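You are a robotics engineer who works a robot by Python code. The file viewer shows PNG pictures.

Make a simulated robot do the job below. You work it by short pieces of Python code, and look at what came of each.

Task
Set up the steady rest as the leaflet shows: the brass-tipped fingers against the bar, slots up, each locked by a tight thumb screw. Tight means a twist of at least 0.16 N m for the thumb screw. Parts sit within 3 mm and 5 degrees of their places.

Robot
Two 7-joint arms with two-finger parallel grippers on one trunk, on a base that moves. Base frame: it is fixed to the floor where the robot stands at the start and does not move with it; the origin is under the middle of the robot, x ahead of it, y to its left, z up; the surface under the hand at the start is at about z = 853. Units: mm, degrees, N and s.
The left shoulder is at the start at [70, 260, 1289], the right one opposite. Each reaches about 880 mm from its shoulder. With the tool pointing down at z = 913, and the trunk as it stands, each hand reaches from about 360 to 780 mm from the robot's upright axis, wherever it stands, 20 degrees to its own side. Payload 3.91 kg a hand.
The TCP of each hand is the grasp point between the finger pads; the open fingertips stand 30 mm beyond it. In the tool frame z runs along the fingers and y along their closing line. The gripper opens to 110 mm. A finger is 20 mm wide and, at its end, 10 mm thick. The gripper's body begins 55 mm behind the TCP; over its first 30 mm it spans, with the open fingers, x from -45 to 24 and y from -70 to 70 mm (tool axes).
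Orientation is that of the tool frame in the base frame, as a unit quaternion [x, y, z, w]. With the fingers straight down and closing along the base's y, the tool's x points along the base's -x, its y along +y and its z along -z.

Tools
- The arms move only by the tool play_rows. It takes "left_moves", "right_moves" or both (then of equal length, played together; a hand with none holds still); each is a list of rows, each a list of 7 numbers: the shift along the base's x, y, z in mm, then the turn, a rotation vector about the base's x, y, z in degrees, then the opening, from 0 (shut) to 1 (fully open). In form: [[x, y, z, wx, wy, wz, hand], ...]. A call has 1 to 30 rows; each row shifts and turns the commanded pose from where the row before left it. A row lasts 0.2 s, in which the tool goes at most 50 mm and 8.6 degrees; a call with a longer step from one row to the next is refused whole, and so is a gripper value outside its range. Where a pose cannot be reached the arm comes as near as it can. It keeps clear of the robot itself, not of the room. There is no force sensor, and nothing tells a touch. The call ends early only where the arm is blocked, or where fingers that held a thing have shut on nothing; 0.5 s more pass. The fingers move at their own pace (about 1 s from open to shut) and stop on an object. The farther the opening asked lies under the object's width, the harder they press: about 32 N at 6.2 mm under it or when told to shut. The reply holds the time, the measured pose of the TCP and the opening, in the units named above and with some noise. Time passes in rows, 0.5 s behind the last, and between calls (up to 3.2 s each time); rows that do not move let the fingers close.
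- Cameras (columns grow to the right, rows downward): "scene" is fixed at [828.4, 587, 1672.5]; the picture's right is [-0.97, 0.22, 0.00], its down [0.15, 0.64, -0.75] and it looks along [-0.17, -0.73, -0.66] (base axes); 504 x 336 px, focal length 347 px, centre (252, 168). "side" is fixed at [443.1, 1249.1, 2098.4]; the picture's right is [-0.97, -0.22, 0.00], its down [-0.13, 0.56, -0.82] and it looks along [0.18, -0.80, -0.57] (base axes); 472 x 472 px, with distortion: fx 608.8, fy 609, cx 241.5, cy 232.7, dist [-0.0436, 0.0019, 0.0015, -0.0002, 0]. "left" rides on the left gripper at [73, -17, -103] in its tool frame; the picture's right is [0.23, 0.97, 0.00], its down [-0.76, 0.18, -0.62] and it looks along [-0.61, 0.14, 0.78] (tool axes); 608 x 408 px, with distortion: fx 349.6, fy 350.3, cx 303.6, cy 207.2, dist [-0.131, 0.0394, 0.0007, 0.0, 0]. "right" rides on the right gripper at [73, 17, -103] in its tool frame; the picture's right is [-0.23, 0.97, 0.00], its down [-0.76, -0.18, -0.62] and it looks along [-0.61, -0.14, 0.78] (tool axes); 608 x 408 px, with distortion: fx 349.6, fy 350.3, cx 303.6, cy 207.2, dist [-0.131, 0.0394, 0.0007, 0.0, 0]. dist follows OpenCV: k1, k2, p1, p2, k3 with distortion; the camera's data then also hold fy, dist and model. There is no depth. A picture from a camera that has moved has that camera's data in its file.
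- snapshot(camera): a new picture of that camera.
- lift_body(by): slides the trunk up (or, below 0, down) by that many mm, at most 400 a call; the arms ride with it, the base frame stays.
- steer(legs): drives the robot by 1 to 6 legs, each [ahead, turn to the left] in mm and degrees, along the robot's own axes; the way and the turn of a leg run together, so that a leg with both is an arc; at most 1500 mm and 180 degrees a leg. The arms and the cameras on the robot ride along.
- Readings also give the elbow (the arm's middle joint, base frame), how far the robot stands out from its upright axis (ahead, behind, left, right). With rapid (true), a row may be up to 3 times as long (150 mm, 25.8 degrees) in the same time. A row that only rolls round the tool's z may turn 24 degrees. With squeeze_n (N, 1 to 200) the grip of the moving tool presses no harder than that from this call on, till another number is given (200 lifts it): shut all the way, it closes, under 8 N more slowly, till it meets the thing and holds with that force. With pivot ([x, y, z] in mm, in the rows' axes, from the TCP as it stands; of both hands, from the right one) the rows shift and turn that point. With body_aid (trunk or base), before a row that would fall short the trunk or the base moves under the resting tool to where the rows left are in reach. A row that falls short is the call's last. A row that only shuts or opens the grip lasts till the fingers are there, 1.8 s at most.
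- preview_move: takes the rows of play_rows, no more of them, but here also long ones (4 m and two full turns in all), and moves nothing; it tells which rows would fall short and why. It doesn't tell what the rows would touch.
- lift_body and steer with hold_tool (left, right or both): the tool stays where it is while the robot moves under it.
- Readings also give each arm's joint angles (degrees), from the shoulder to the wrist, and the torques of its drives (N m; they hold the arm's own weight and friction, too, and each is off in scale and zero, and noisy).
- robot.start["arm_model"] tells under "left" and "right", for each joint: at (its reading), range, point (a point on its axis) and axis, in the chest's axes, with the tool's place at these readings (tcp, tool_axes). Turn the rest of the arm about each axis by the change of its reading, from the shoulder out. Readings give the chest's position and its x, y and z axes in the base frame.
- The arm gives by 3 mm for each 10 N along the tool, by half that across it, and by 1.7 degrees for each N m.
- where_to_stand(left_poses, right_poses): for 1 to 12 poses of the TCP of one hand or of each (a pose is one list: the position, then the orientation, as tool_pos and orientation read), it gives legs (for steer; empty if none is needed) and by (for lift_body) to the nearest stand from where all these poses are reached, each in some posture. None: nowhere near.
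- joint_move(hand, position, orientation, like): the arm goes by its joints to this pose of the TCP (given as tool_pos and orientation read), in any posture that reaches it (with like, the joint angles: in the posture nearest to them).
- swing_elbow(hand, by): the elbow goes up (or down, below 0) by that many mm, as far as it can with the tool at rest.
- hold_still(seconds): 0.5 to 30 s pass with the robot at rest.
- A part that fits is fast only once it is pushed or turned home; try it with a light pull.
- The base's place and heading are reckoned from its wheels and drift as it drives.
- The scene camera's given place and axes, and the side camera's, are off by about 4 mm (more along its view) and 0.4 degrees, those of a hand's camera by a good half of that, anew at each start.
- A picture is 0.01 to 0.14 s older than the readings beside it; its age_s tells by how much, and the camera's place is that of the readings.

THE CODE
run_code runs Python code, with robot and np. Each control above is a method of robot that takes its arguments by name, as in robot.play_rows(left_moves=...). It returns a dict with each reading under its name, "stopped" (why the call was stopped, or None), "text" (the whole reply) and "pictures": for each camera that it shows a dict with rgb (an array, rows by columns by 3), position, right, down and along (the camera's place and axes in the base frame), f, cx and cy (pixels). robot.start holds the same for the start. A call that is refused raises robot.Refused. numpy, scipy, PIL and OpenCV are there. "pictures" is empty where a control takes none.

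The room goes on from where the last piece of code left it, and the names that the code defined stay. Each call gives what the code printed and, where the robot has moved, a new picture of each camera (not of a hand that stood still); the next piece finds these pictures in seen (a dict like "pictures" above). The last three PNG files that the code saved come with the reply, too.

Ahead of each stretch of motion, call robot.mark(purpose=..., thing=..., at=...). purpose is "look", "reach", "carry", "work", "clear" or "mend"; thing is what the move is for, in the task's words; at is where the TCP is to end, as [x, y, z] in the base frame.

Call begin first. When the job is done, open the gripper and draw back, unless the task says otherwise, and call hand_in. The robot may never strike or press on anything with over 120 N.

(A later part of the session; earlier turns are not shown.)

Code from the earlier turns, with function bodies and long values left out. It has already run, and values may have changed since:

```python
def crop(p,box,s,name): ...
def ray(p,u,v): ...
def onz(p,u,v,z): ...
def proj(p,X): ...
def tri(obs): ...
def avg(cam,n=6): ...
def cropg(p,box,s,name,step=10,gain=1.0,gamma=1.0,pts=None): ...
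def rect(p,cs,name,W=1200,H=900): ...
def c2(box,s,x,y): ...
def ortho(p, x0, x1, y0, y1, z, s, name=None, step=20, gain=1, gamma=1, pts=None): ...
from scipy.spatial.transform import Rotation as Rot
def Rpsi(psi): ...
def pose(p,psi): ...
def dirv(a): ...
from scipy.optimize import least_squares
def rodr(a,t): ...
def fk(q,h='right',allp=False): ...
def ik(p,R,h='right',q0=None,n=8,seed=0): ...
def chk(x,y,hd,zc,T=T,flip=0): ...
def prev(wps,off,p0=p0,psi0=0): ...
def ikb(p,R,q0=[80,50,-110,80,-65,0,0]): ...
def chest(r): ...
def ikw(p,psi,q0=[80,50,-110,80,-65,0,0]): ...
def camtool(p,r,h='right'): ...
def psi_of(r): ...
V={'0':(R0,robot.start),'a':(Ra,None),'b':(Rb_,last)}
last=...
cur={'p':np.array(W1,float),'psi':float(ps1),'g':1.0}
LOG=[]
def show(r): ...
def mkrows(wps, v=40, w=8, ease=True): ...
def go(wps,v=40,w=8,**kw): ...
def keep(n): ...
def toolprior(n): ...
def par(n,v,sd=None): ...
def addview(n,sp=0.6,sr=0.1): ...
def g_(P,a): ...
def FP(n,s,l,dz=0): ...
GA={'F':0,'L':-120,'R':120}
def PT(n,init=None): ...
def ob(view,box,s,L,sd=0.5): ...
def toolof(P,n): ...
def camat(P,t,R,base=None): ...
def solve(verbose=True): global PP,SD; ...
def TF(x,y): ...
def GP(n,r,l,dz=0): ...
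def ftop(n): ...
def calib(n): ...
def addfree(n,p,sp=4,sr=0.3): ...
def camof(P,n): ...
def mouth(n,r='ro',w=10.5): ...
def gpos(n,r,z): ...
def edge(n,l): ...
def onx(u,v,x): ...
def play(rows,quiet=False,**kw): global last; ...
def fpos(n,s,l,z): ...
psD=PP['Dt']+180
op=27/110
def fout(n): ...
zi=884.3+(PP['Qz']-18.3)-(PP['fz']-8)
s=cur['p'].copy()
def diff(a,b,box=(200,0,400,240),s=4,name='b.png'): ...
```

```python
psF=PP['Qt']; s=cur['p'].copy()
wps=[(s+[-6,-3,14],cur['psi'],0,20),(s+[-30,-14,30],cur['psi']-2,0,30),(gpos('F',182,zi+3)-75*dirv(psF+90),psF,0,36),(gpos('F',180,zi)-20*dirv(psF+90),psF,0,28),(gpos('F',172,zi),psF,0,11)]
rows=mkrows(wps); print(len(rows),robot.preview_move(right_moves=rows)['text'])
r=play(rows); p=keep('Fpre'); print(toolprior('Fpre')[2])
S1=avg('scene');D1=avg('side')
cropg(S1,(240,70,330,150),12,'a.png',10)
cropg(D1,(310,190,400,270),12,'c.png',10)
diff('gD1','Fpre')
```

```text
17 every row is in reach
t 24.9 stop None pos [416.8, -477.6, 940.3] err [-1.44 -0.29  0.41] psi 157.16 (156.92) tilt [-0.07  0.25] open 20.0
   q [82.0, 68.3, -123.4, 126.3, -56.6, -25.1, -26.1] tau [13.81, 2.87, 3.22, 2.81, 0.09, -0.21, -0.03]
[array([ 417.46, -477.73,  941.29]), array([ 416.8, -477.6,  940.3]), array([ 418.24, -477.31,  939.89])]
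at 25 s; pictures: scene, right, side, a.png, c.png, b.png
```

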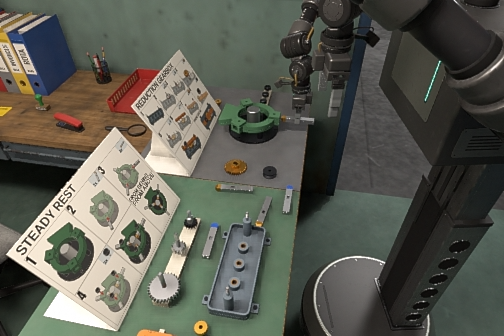

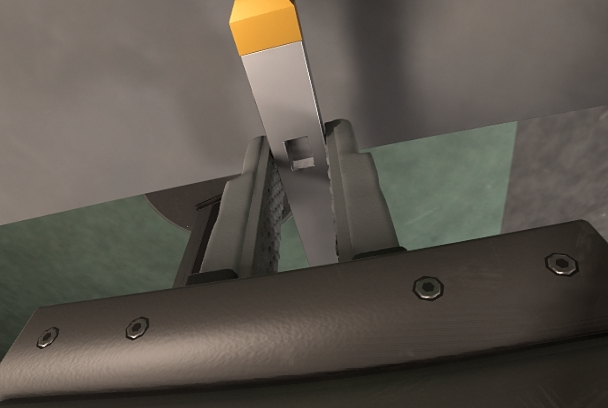

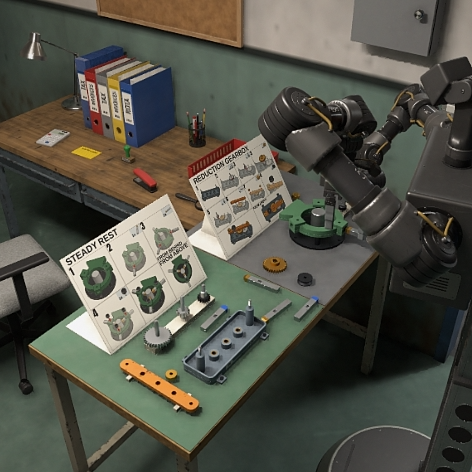

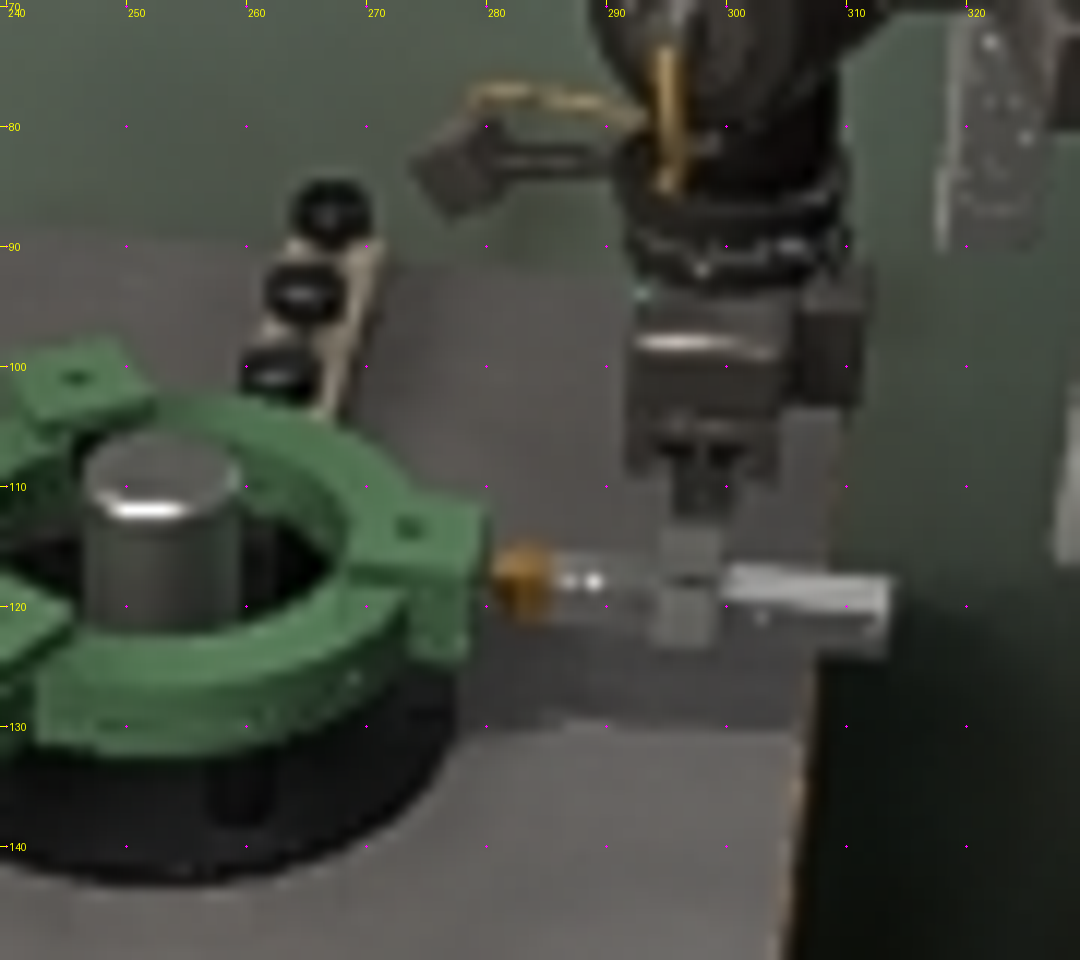

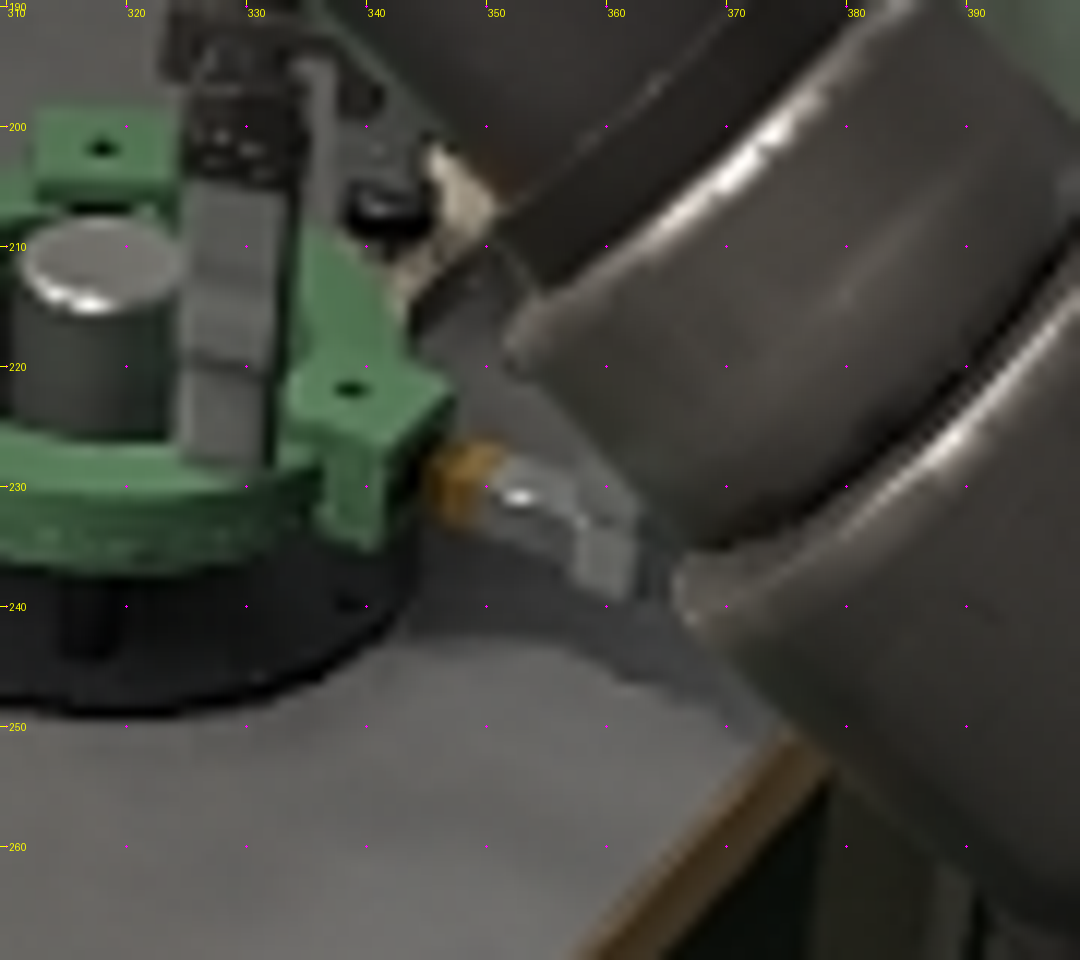

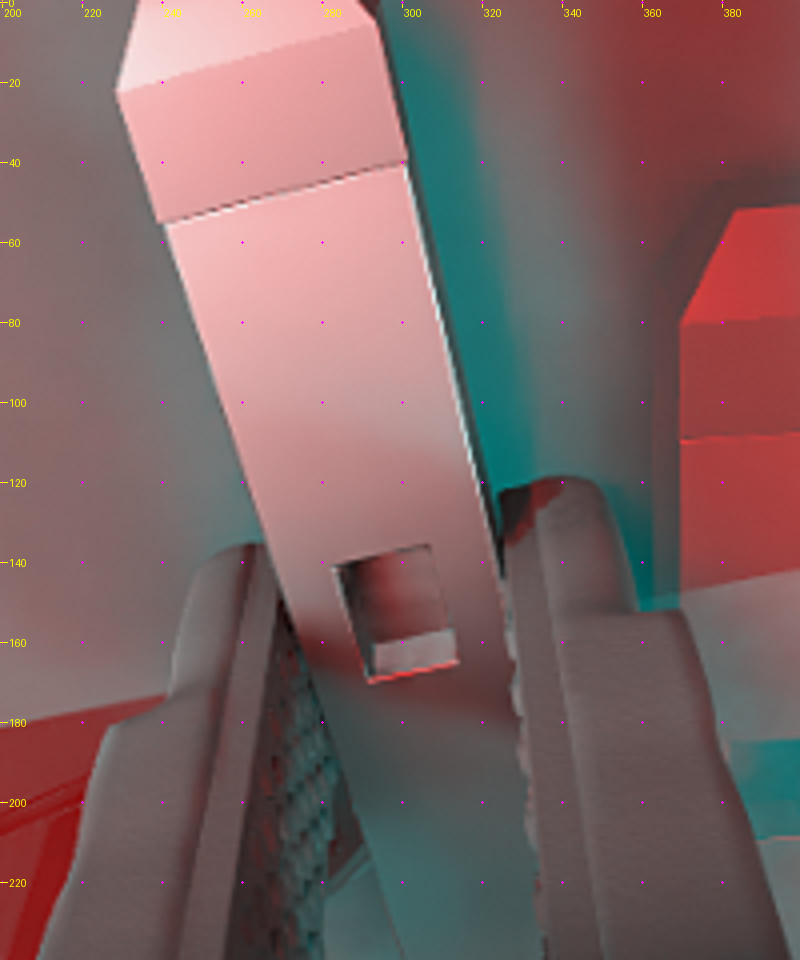

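```python
for c,o in ((S1,(9.75,4.6)),(D1,(9.75,7.9))):
    h=proj(c,GP('F','rh',0)(PP))[0]; print(proj(c,GP('F',119.5,0,18.3)(PP))[0]-h,proj(c,GP('F',119.5,0,19.3)(PP))[0]-h,o)
d=proj(S1,GP('F',119.5,0,18.3)(PP))[0]-proj(S1,GP('F','rh',0)(PP))[0]
if abs(d[1]-4.6)<0.6:
    r=go([(gpos('F',157,zi),psF,0,4)]); p=keep('F1'); print(toolprior('F1')[2])
    def gout(n): return np.array([GP(n,r_,l)(PP) for r_,l in (('rin','gw'),(85,'gw'),('ro','gw'),('ro',0),('ro','-gw'),(85,'-gw'),('rin','-gw'),('rin',0),('rin','gw'))])
    cropg(calib('F1'),(150,0,400,180),5,'a.png',20,pts=[gout('F')])
    diff('gD1','F1')
```

```text
[9.4  4.92] [9.38 5.14] (9.75, 4.6)
[9.26 8.07] [9.23 8.31] (9.75, 7.9)
t 26.0 stop None pos [432.2, -483.0, 939.5] err [ 0.16  0.2  -0.39] psi 157.16 (156.92) tilt [-0.07  0.25] open 20.0
   q [82.4, 67.4, -122.6, 123.6, -56.8, -22.9, -27.2] tau [14.46, 3.15, 3.34, 2.42, 0.18, -0.38, -0.05]
[array([ 432.1 , -483.74,  940.26]), array([ 432.2, -483. ,  939.5]), array([ 432.04, -483.2 ,  939.89])]
at 26 s; pictures: scene, right, side, a.png, b.png
```

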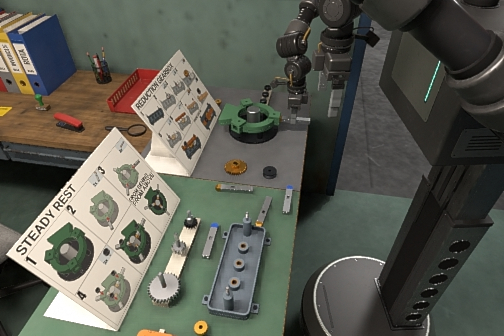

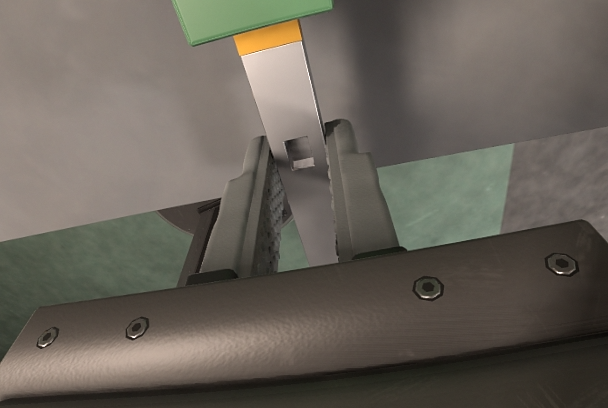

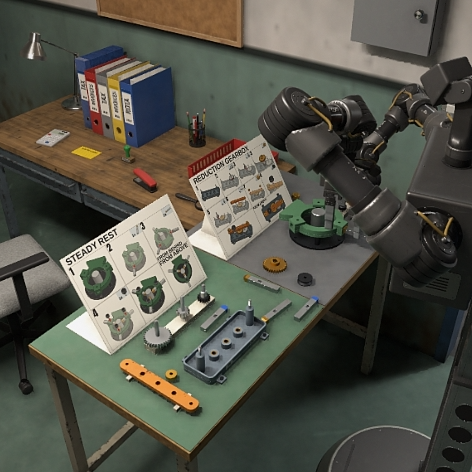

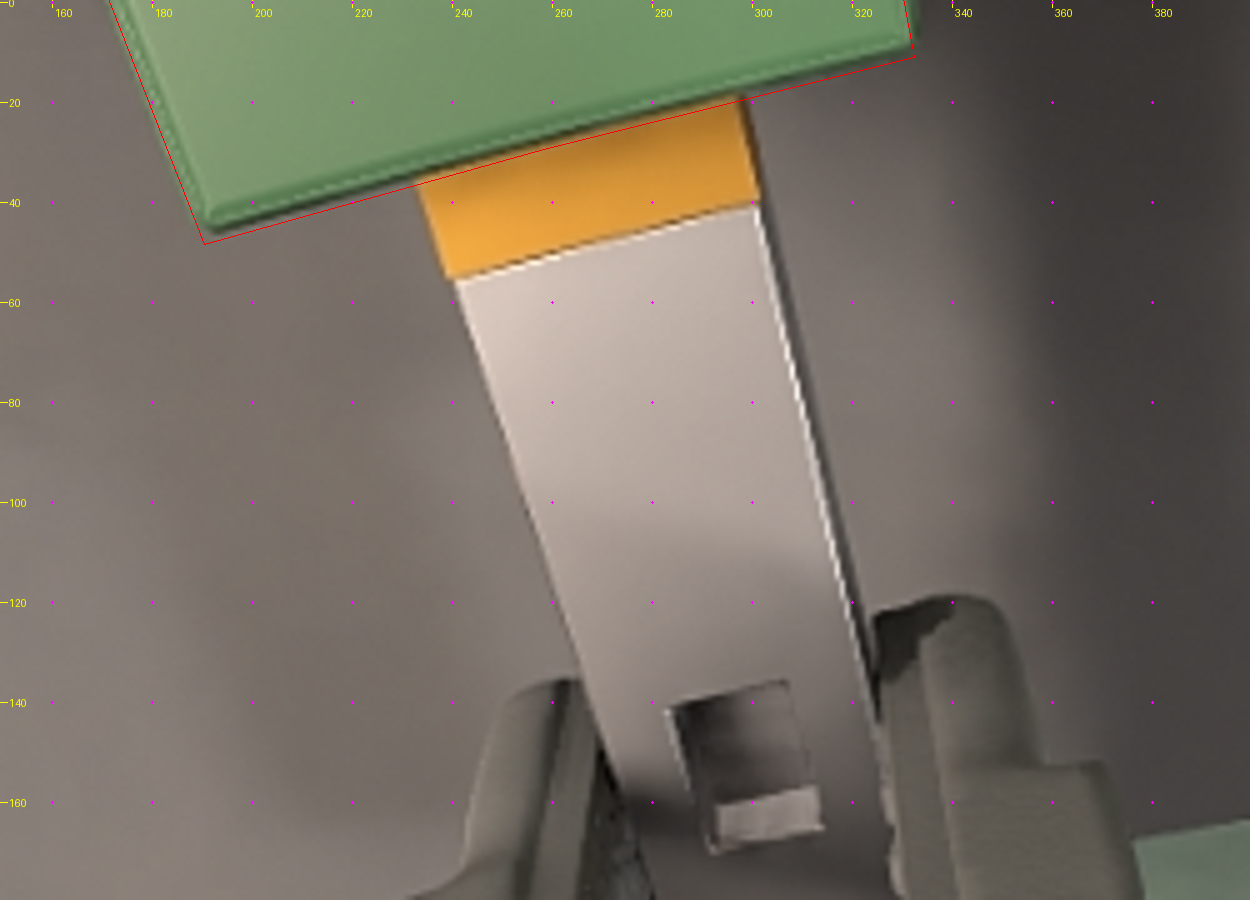

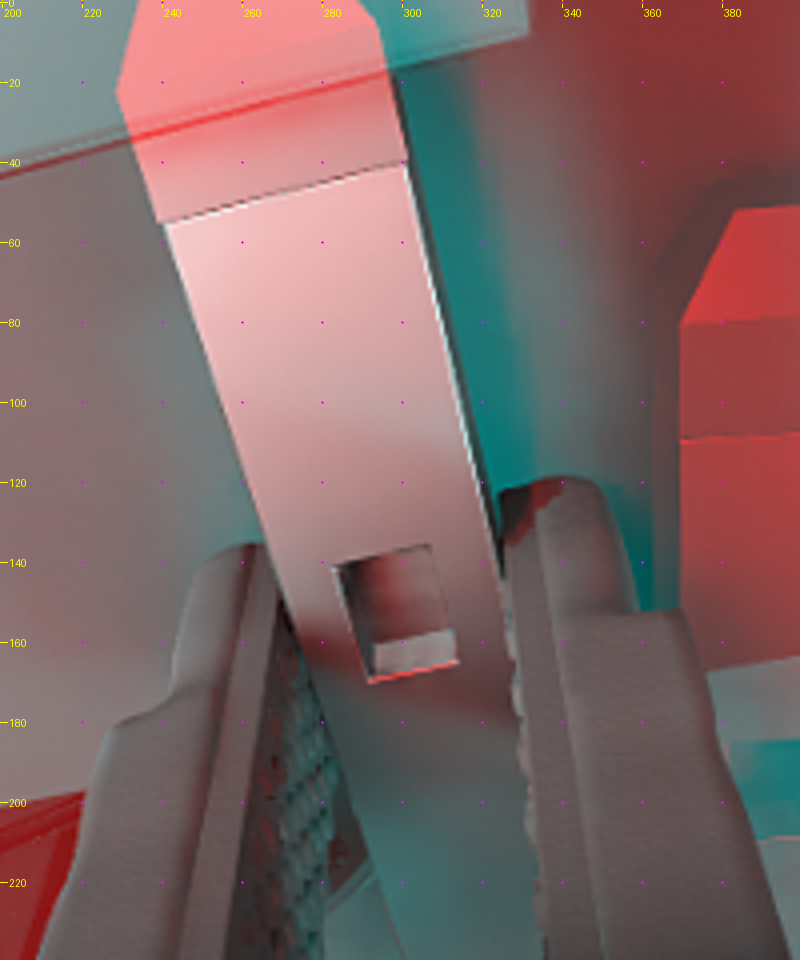

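```python
addview('F1',0.4)
ob('F1',(150,0),5,[(GP('F','ro','-gw'),208,235),(GP('F','ro','gw'),912,47),((GP('F','ro','-gw'),GP('F','rin','-gw')),114,3)],0.8)
solve()
cT=camof(PP,'T')
def held(pts,box,s):
    # pose of held finger in the tool frame: x of tail, y, z of top, yaw, pitch
    def f(x):
        R=Rot.from_euler('zy',x[3:5],degrees=True)
        return np.r_[np.ravel([proj(cT,x[:3]+R.apply([g_(PP,a)-61.5,-g_(PP,b),0]))[0]-c2(box,s,u,v) for a,b,u,v in pts]),x[4]/1.0]
    r=least_squares(f,[0,0,15,0,0]); return r.x,np.abs(r.fun).max()
H=held([('ft','fw',115,93),('ft','-fw',376,22),('fb','fw',158,223),('fb','-fw',408,159),('s1','sw',331,566),('s1','-sw',431,543),('s0','-sw',459,661),('s0','sw',367,684)],(200,0),4);print(H)
t,R=toolof(PP,'F1')
for s in (0,55):
    q=t+R@(H[0][:3]+Rot.from_euler('zy',H[0][3:5],degrees=True).apply([s,0,0]))-GP('F',0,0)(PP); print(q@dirv(PP['Qt']),q@dirv(PP['Qt']+90),q[2])
```

```text
rms 0.5822925252734718 bad []
mx -4.55(0.53), mrx -0.08(0.08), my -0.66(0.28), mry 0.04(0.10), mz 5.18(1.08), mrz 0.23(0.08), Ax 612.45(0.52), Ay -153.52(0.43), At 59.59(0.24), Bx 656.40(0.48), By -196.51(0.37), Bt -19.89(0.16), Cx 721.85(0.49), Cy -139.73(0.43), Ct -23.14(0.15), fz 868.86(1.16), fw 9.97(0.05), s0 61.63(0.17), s1 74.18(0.20), sw 4.50(0.05), fb 106.57(0.26), ft 116.75(0.28), fh 15.86(0.31), rh 81.96(0.29), ro 104.54(0.26), rin 63.22(0.24), gw 20.49(0.13), gx 9.12(0.63), gx2 -10.09(0.75), gz 29.78(0.51), gy 0.78(0.34), pulX 581.26(0.46), pulY -269.47(0.39), pulZ 870.65(1.20), gearX 689.49(2.60), gearY -326.39(2.01), gearZ 876.33(5.05), Qx 576.74(0.45), Qy -544.79(0.35), Qt 156.94(0.11), Qz 934.18(1.34), gh 36.38(0.87), z1 10.99(1.10), z2 25.67(1.18), sd 6.37(0.35), Dx 685.95(0.48), Dy -184.29(0.41), Dt -10.72(0.16), Ex 655.15(0.49), Ey -199.79(0.41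), Et -18.00(0.18), fl 124.78(0.39), tw 5.17(0.11), tz 3.66(0.72)
(array([-0.3 , -0.12, 14.95,  0.3 ,  0.08]), np.float64(0.7802628258353934))
157.5290138303325 -0.12852147221781346 -9.17346434468277
102.5293722848631 0.05896104177558117 -9.2388874050381
at 26 s; pictures: none, as the robot has not moved
```

```python
zi=939.1
r=go([(gpos('F',154,zi),psF,0,4),(gpos('F',118,zi),psF,0,6)]); p=keep('F2'); print(toolprior('F2')[2])
cropg(calib('F2'),(150,0,400,220),4.5,'a.png',20,pts=[gout('F')])
diff('gD1','F2')
```

```text
t 27.8 stop None pos [468.0, -499.6, 939.5] err [-0.17 -1.02  0.4 ] psi 157.16 (156.92) tilt [0.05 0.22] open 20.0
   q [84.9, 64.9, -122.8, 117.0, -56.4, -17.8, -30.0] tau [15.77, 3.77, 3.78, 0.72, -0.19, -0.47, -0.05]
[array([ 467.08, -499.42,  939.32]), array([ 468. , -499.6,  939.5]), array([ 468.17, -498.58,  939.1 ])]
at 28 s; pictures: scene, right, side, a.png, b.png
```

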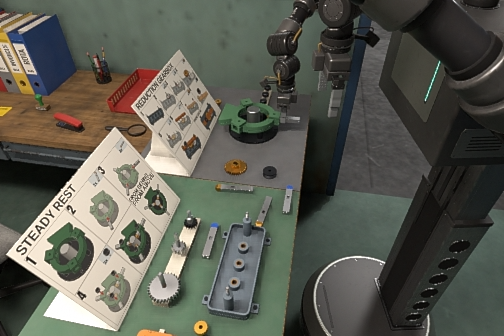

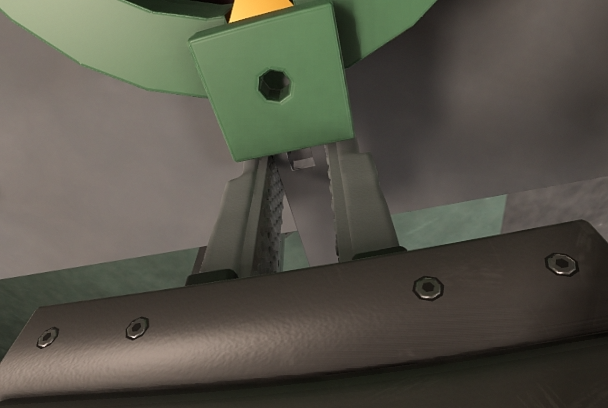

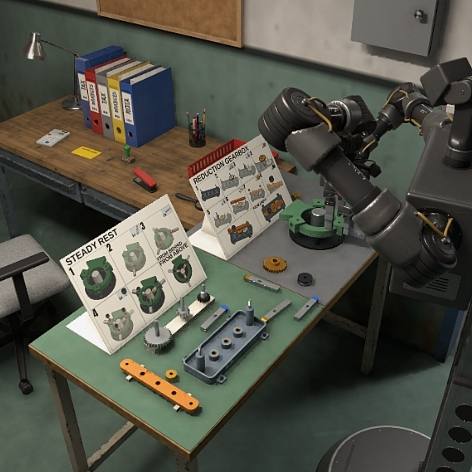

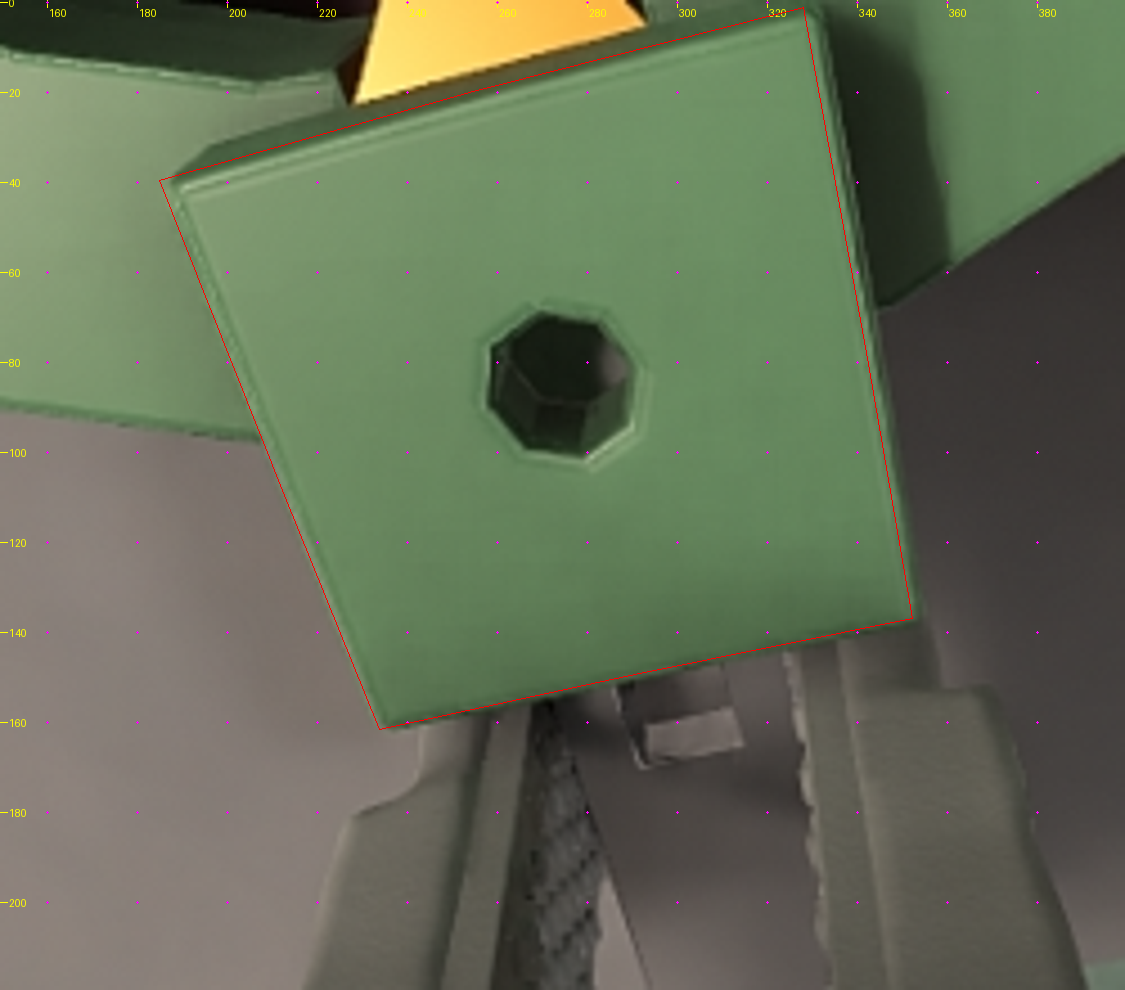

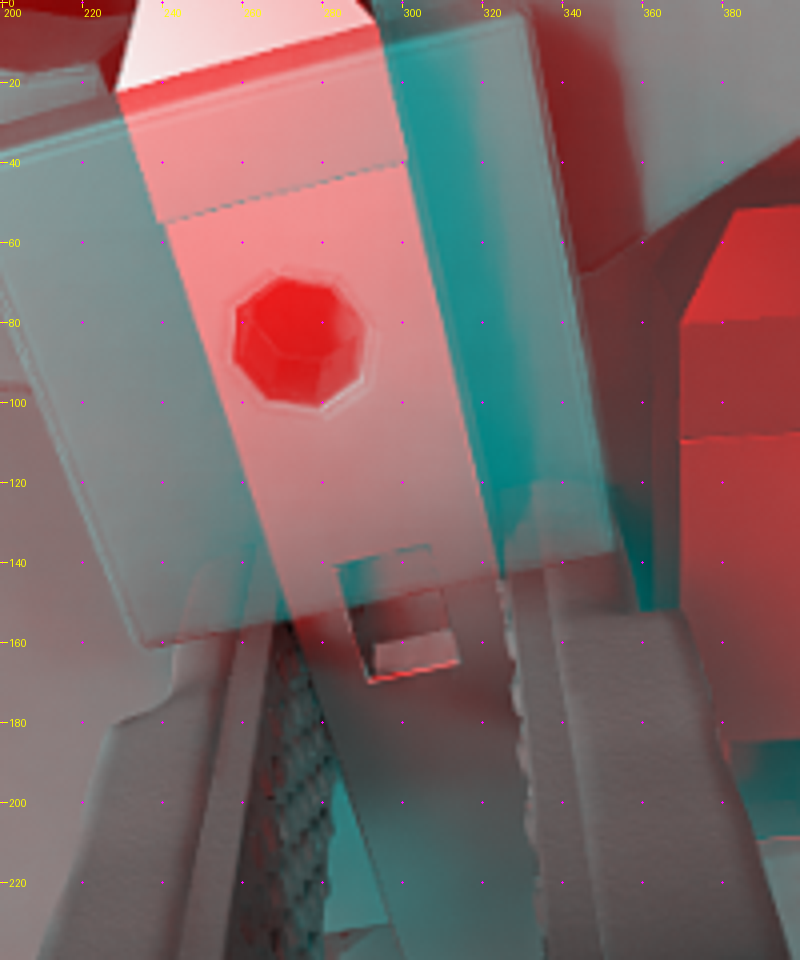

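```python
addview('F2',0.4)
ob('F2',(150,0),4.5,[(GP('F','ro','-gw'),385,729),(GP('F','ro','gw'),919,616),(GP('F','rin','-gw'),167,181),(GP('F','rin','gw'),815,9),(GP('F','rh',0),564,386)],0.8)
robot.mark(purpose='work',thing='first brass-tipped finger, pushed against the bar',at=list(map(float,gpos('F',120.5,zi))))
op=28/110
rows=[[0,0,0,0,0,0,op]]*2+mkrows([(gpos('F',153,zi),psF,op,12)])
r=play(rows); keep('F3')
r=play([[0,0,0,0,0,0,0]]*2); keep('F4')
r=go([(gpos('F',127,zi),psF,0,6.5),(gpos('F',120.5,zi),psF,0,2.2)]); keep('F5'); print(toolprior('F5')[2])
diff('F4','F5'); diff('F3','F4',name='a.png')
cropg(avg('scene'),(225,90,315,150),12,'c.png',10)
```

```text
t 29.8 stop None pos [434.6, -484.9, 939.9] err [-1.37 -0.03  0.8 ] psi 157.16 (156.92) tilt [ 0. -0.] open 28.0
   q [83.1, 66.9, -123.2, 123.2, -56.6, -22.8, -27.1] tau [13.21, 2.65, 2.5, 1.65, 0.09, -0.14, -0.11]
t 30.7 stop None pos [435.6, -483.3, 939.4] err [-0.37  1.57  0.3 ] psi 156.93 (156.92) tilt [ 0. -0.] open 19.7
   q [83.2, 66.9, -123.2, 123.3, -56.8, -22.8, -26.7] tau [13.23, 2.42, 2.62, 2.16, 0.39, -0.15, -0.14]
t 32.3 stop None pos [461.7, -496.3, 940.2] err [-4.17  1.3   1.1 ] psi 157.16 (156.92) tilt [-0.2   0.16] open 19.7
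   q [83.9, 65.2, -121.6, 117.9, -57.4, -18.5, -29.3] tau [16.68, 1.67, 4.7, -0.31, 0.78, -1.17, -0.11]
[array([ 462.31, -496.46,  940.64]), array([ 461.7, -496.3,  940.2]), array([ 465.87, -497.6 ,  939.1 ])]
at 32 s; pictures: scene, right, side, b.png, a.png, c.png
```

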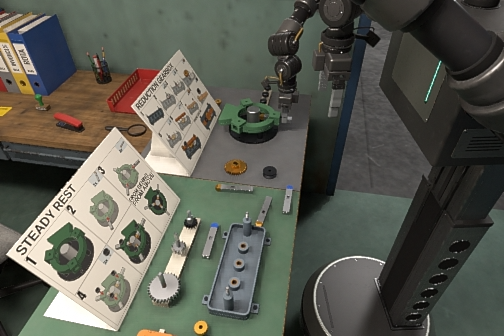

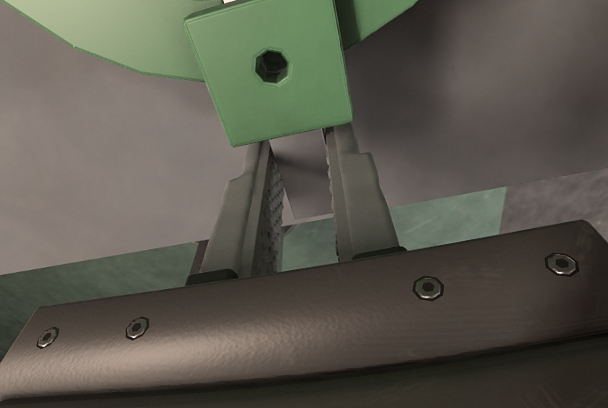

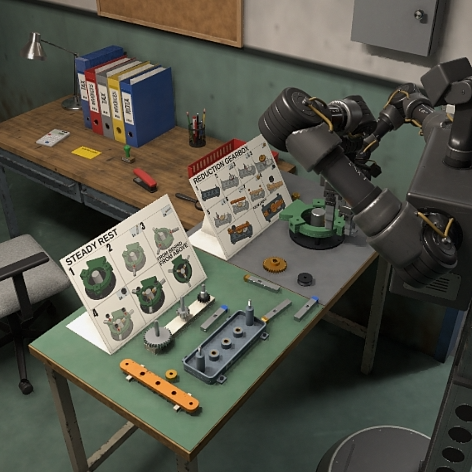

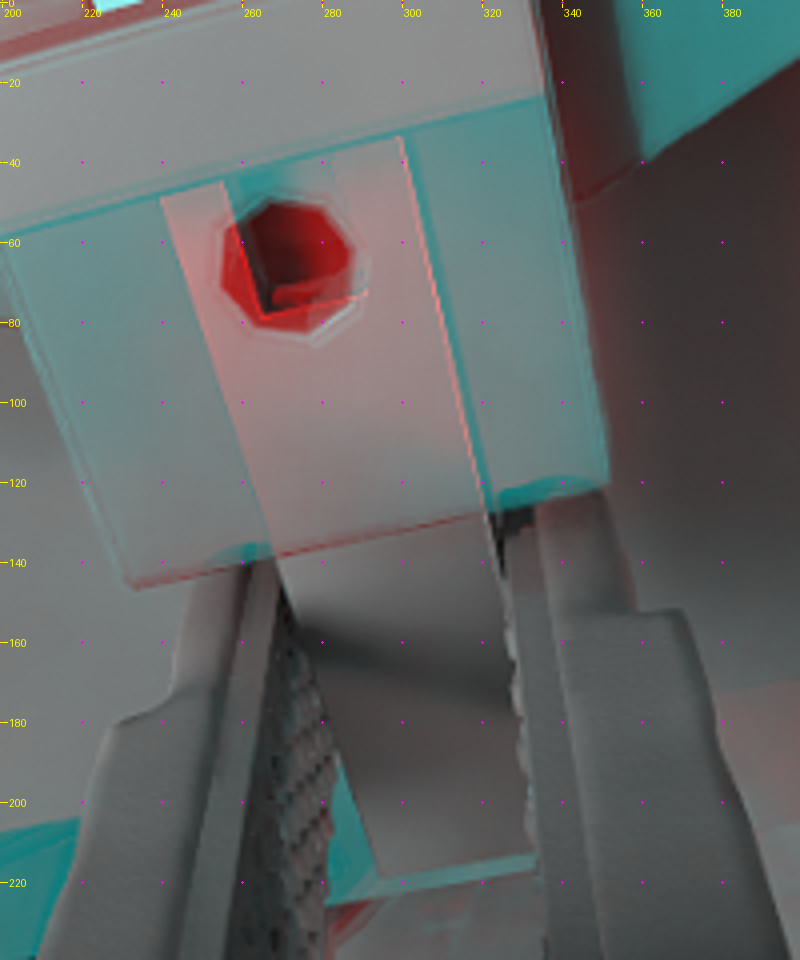

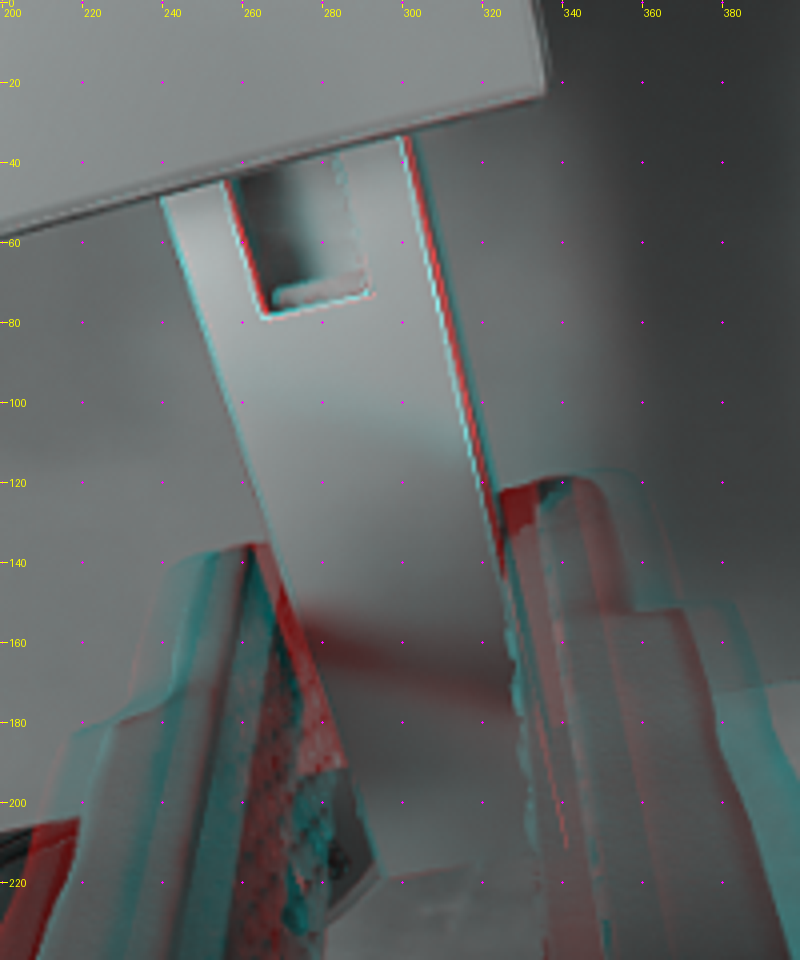

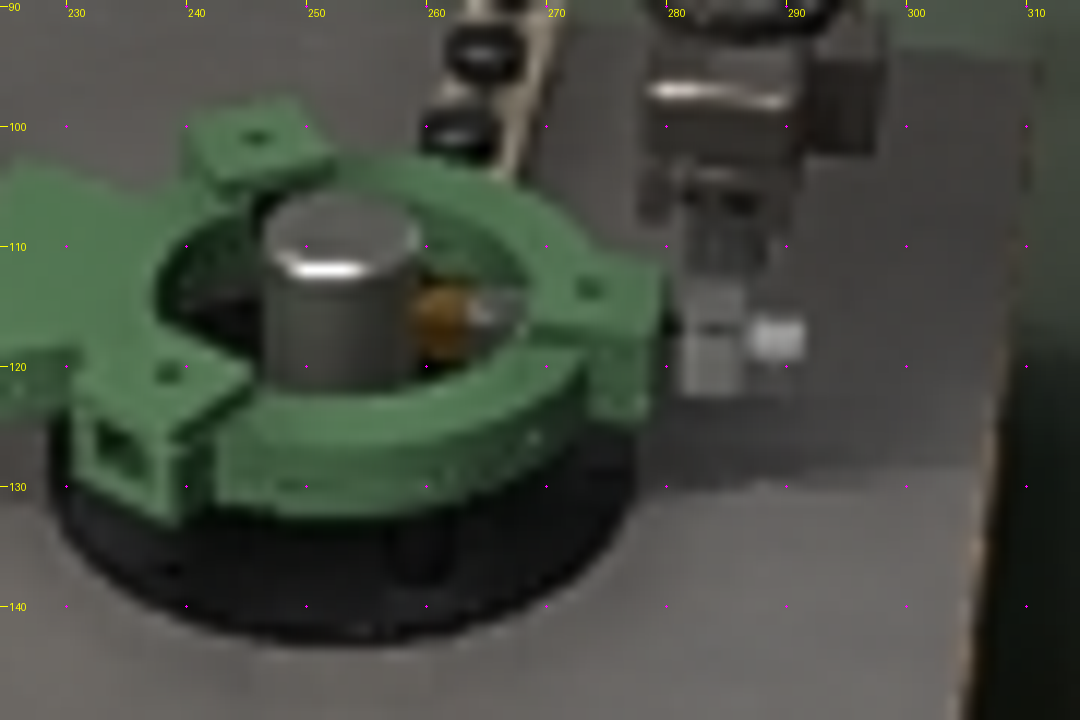

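```python
addview('F5',1.5)
ob('F5',(200,0),4,[(GP('F','ro','-gw'),130,591),(GP('F','ro','gw'),611,488),(GP('F','rh',0),288,267)],0.8)
solve(False); print({k:round(PP[k],2) for k in ('Qx','Qy','Qz','Qt','fz','rh')})
def inG(n,X):
    q=X-GP(n,0,0)(PP);a=PP['Qt']+GA[n]; return np.array([q@dirv(a),q@dirv(a+90),q[2]])
tl=inG('F',onz(camof(PP,'F5'),*c2((200,0),4,380,878),PP['Qz']-10.2)); print('tail',tl)
c=camof(PP,'b'); print('bar',[inG('F',onz(c,*c2((255,0),7,*t),PP['Qz']+11)) for t in ((437,705),(695,690),(565,579),(555,817))])
if tl[0]<151:
    op=36/110
    robot.mark(purpose='clear',thing='first brass-tipped finger',at=list(map(float,gpos('F',126,985))))
    r=play([[0,0,0,0,0,0,op]]*2,quiet=True)
    r=go([(gpos('F',124,zi+12),psF,op,13),(gpos('F',126,985),psF,op,20)]); keep('F6')
    psE=PP['Et']+180
    robot.mark(purpose='reach',thing='second brass-tipped finger',at=list(map(float,fpos('E',61.5,0,884.3))))
    r=go([(cur['p']+[12,22,8],psF,op,30),(fpos('E',40,-25,950),psE,op,42),(fpos('E',61.5,0,912),psE,op,20)]); keep('hE'); print(toolprior('hE')[2])
    cropg(calib('hE'),(200,0,440,260),4,'a.png',20,pts=[fout('E')])
    cropg(calib('F6'),(150,0,400,220),4.5,'b.png',20,pts=[gout('F')])
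```

```text
rms 0.5749033157641991 bad []
{'Qx': np.float64(576.71), 'Qy': np.float64(-544.96), 'Qz': np.float64(933.96), 'Qt': np.float64(156.93), 'fz': np.float64(868.63), 'rh': np.float64(81.99)}
tail [148.69  -9.99 -10.2 ]
bar [array([-2.24, 24.61, 11.  ]), array([  0.78, -25.95,  11.  ]), array([22.93,  0.5 , 11.  ]), array([-25.99,   0.47,  11.  ])]
t 34.8 stop None pos [460.2, -495.4, 985.1] err [-0.59  0.19  0.1 ] psi 157.16 (156.92) tilt [ 0.34 -0.07] open 35.7
   q [90.8, 67.9, -121.2, 123.8, -63.6, -16.3, -25.3] tau [13.39, 0.78, 3.25, 1.06, 0.1, -0.12, -0.02]
t 37.7 stop None pos [714.6, -219.8, 910.6] err [ 0.93 -0.98 -1.4 ] psi 161.81 (162.00) tilt [-0.36 -0.06] open 35.7
   q [80.3, 7.2, -115.7, 70.6, -61.6, -0.3, -16.7] tau [26.49, 1.14, 3.6, -0.75, 0.17, -0.31, -0.04]
[array([ 713.86, -219.51,  912.19]), array([ 714.6, -219.8,  910.6]), array([ 713.67, -218.82,  912.  ])]
at 38 s; pictures: scene, right, side, a.png, b.png
```

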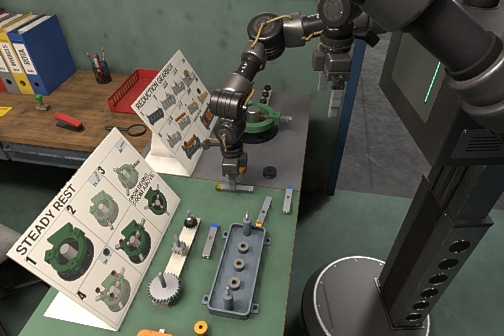

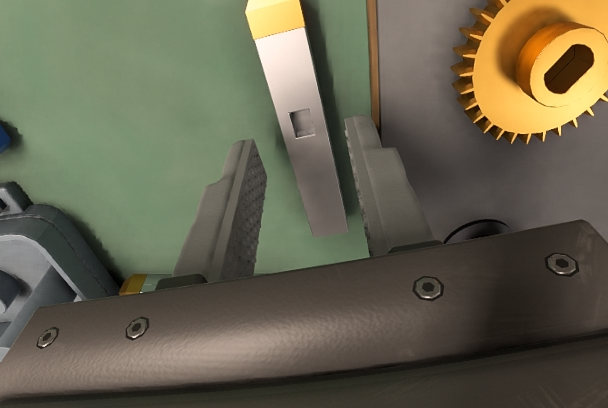

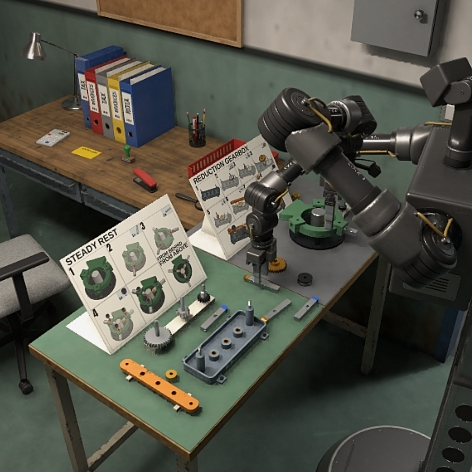

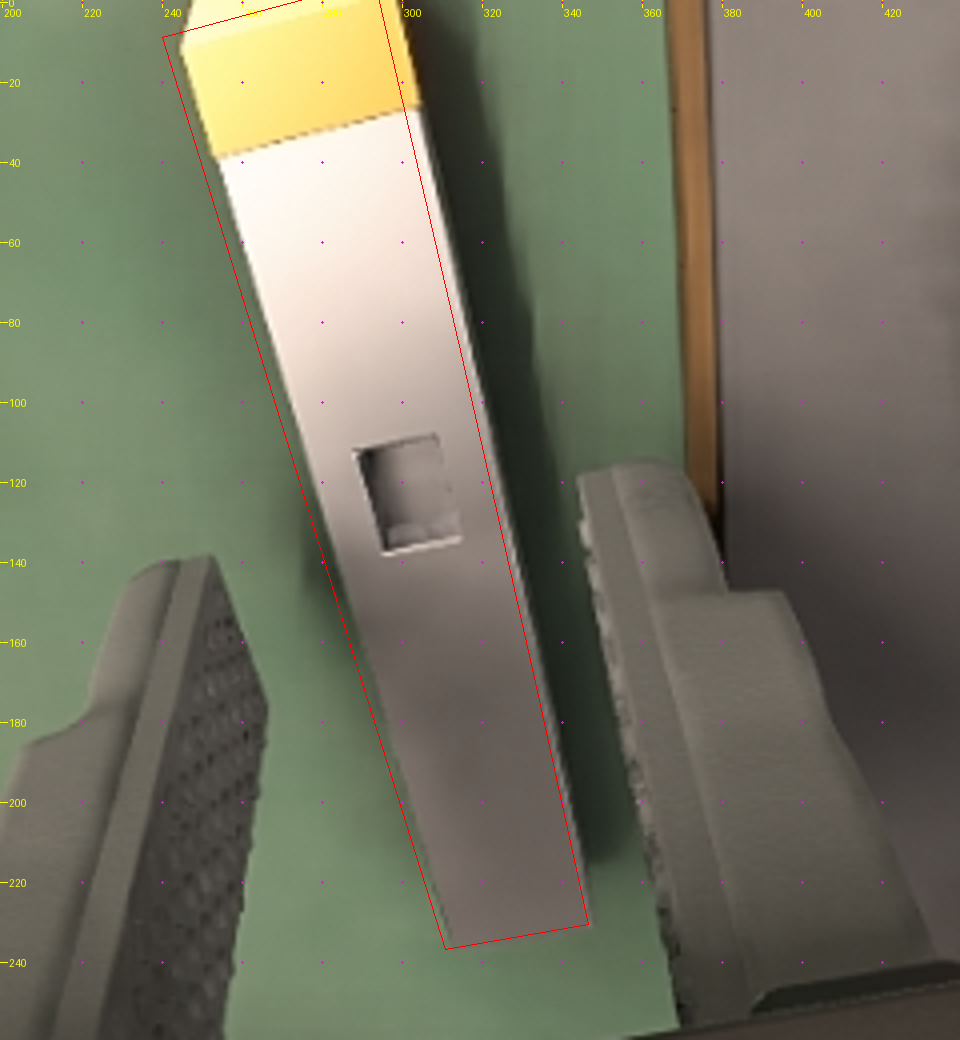

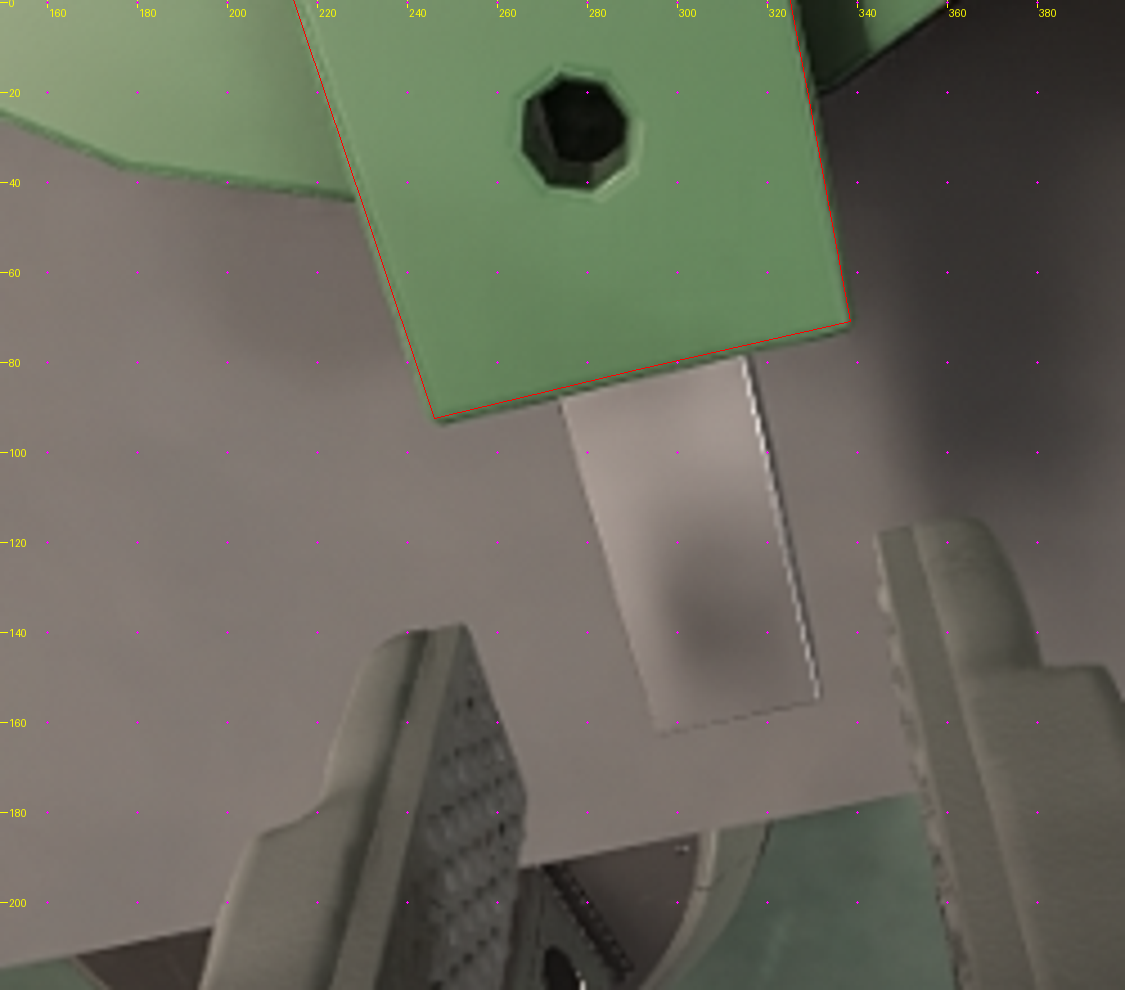

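```python
addview('F6',0.5)
ob('F6',(150,0),4.5,[(GP('F','ro','-gw'),436,426),(GP('F','ro','gw'),853,330),(GP('F','rh',0),579,132)],0.8)
addview('hE',0.5)
for n,(x,y,t) in dict(G=(656,-200,-19)).items(): par(n+'x',x,20);par(n+'y',y,20);par(n+'t',t,10)
ob('hE',(200,0),4,[(FP('G',0,'fw'),453,950),(FP('G',0,'-fw'),593,925),(FP('G','fb','fw'),214,161),(FP('G','fb','-fw'),421,105),(FP('G','s1','sw'),352,450),(FP('G','s0','sw'),383,557),(FP('G','s0','-sw'),463,541),(FP('G','s1','-sw'),438,432)])
solve(False); print({k:round(PP[k],2) for k in ('Qx','Qy','Qz','Qt','fz','rh','Gx','Gy','Gt')})
print('tail',[inG('F',onz(camof(PP,'F6'),*c2((150,0),4.5,*t),PP['Qz']-10.5)) for t in ((657,737),(822,699))])
psE=PP['Gt']+180
r=go([(fpos('G',61.5,0,890),psE,30/110,11),(fpos('G',61.5,0,884.3),psE,30/110,6)],quiet=True)
r=play([[0,0,0,0,0,0,0.0]]*2); keep('gE1'); print(toolprior('gE1')[2])
psL=PP['Qt']-120
robot.mark(purpose='carry',thing='second brass-tipped finger',at=list(map(float,gpos('L',118,zi))))
s=cur['p'].copy()
wps=[(s+[0,0,4],psE,0,4),(s+[0,0,16],psE,0,12),(s+[1,-10,42],psE-8,0,15),(s+[3,-35,58],psE-24,0,18),(gpos('L',192,zi+1)+14*dirv(psL+90),psL+6,0,30),(gpos('L',180,zi),psL,0,11),(gpos('L',171,zi),psL,0,9)]
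rows=mkrows(wps); pv=robot.preview_move(right_moves=rows)['text']; print(len(rows),pv)
if 19<r['right_opening']<21 and 'every row' in pv:
    r=play(rows); keep('Lpre'); print(toolprior('Lpre')[2]); diff('gE1','Lpre'); diff('gD1','Lpre',name='a.png')
    cropg(avg('scene'),(195,90,285,160),12,'c.png',10)
```

```text
rms 0.5976190454742417 bad []
{'Qx': np.float64(576.65), 'Qy': np.float64(-545.0), 'Qz': np.float64(934.02), 'Qt': np.float64(156.92), 'fz': np.float64(868.45), 'rh': np.float64(81.96), 'Gx': np.float64(653.82), 'Gy': np.float64(-200.11), 'Gt': np.float64(-18.32)}
tail [array([150.02,  -9.96, -10.5 ]), array([149.39,   9.86, -10.5 ])]
t 39.8 stop None pos [711.6, -218.6, 884.2] err [-0.61  0.83 -0.1 ] psi 162.05 (161.68) tilt [ 0. -0.] open 20.0
   q [77.4, 6.4, -116.9, 67.4, -59.2, -1.3, -18.5] tau [25.81, 1.11, 3.08, -0.84, -0.14, 0.0, -0.12]
[array([ 711.52, -220.26,  884.85]), array([ 711.6, -218.6,  884.2]), array([ 712.21, -219.43,  884.3 ])]
21 every row is in reach
t 44.6 stop None pos [712.1, -441.7, 938.9] err [-1.25  0.57 -0.2 ] psi 36.98 (36.92) tilt [-0.22 -0.07] open 20.0
   q [74.7, 31.9, -94.8, 65.1, -73.0, -6.3, 75.6] tau [27.57, 2.98, 4.31, 0.14, 0.01, -0.24, -0.06]
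[array([ 712.33, -442.5 ,  937.95]), array([ 712.1, -441.7,  938.9]), array([ 713.35, -442.27,  939.1 ])]
at 45 s; pictures: scene, right, side, b.png, a.png, c.png
```

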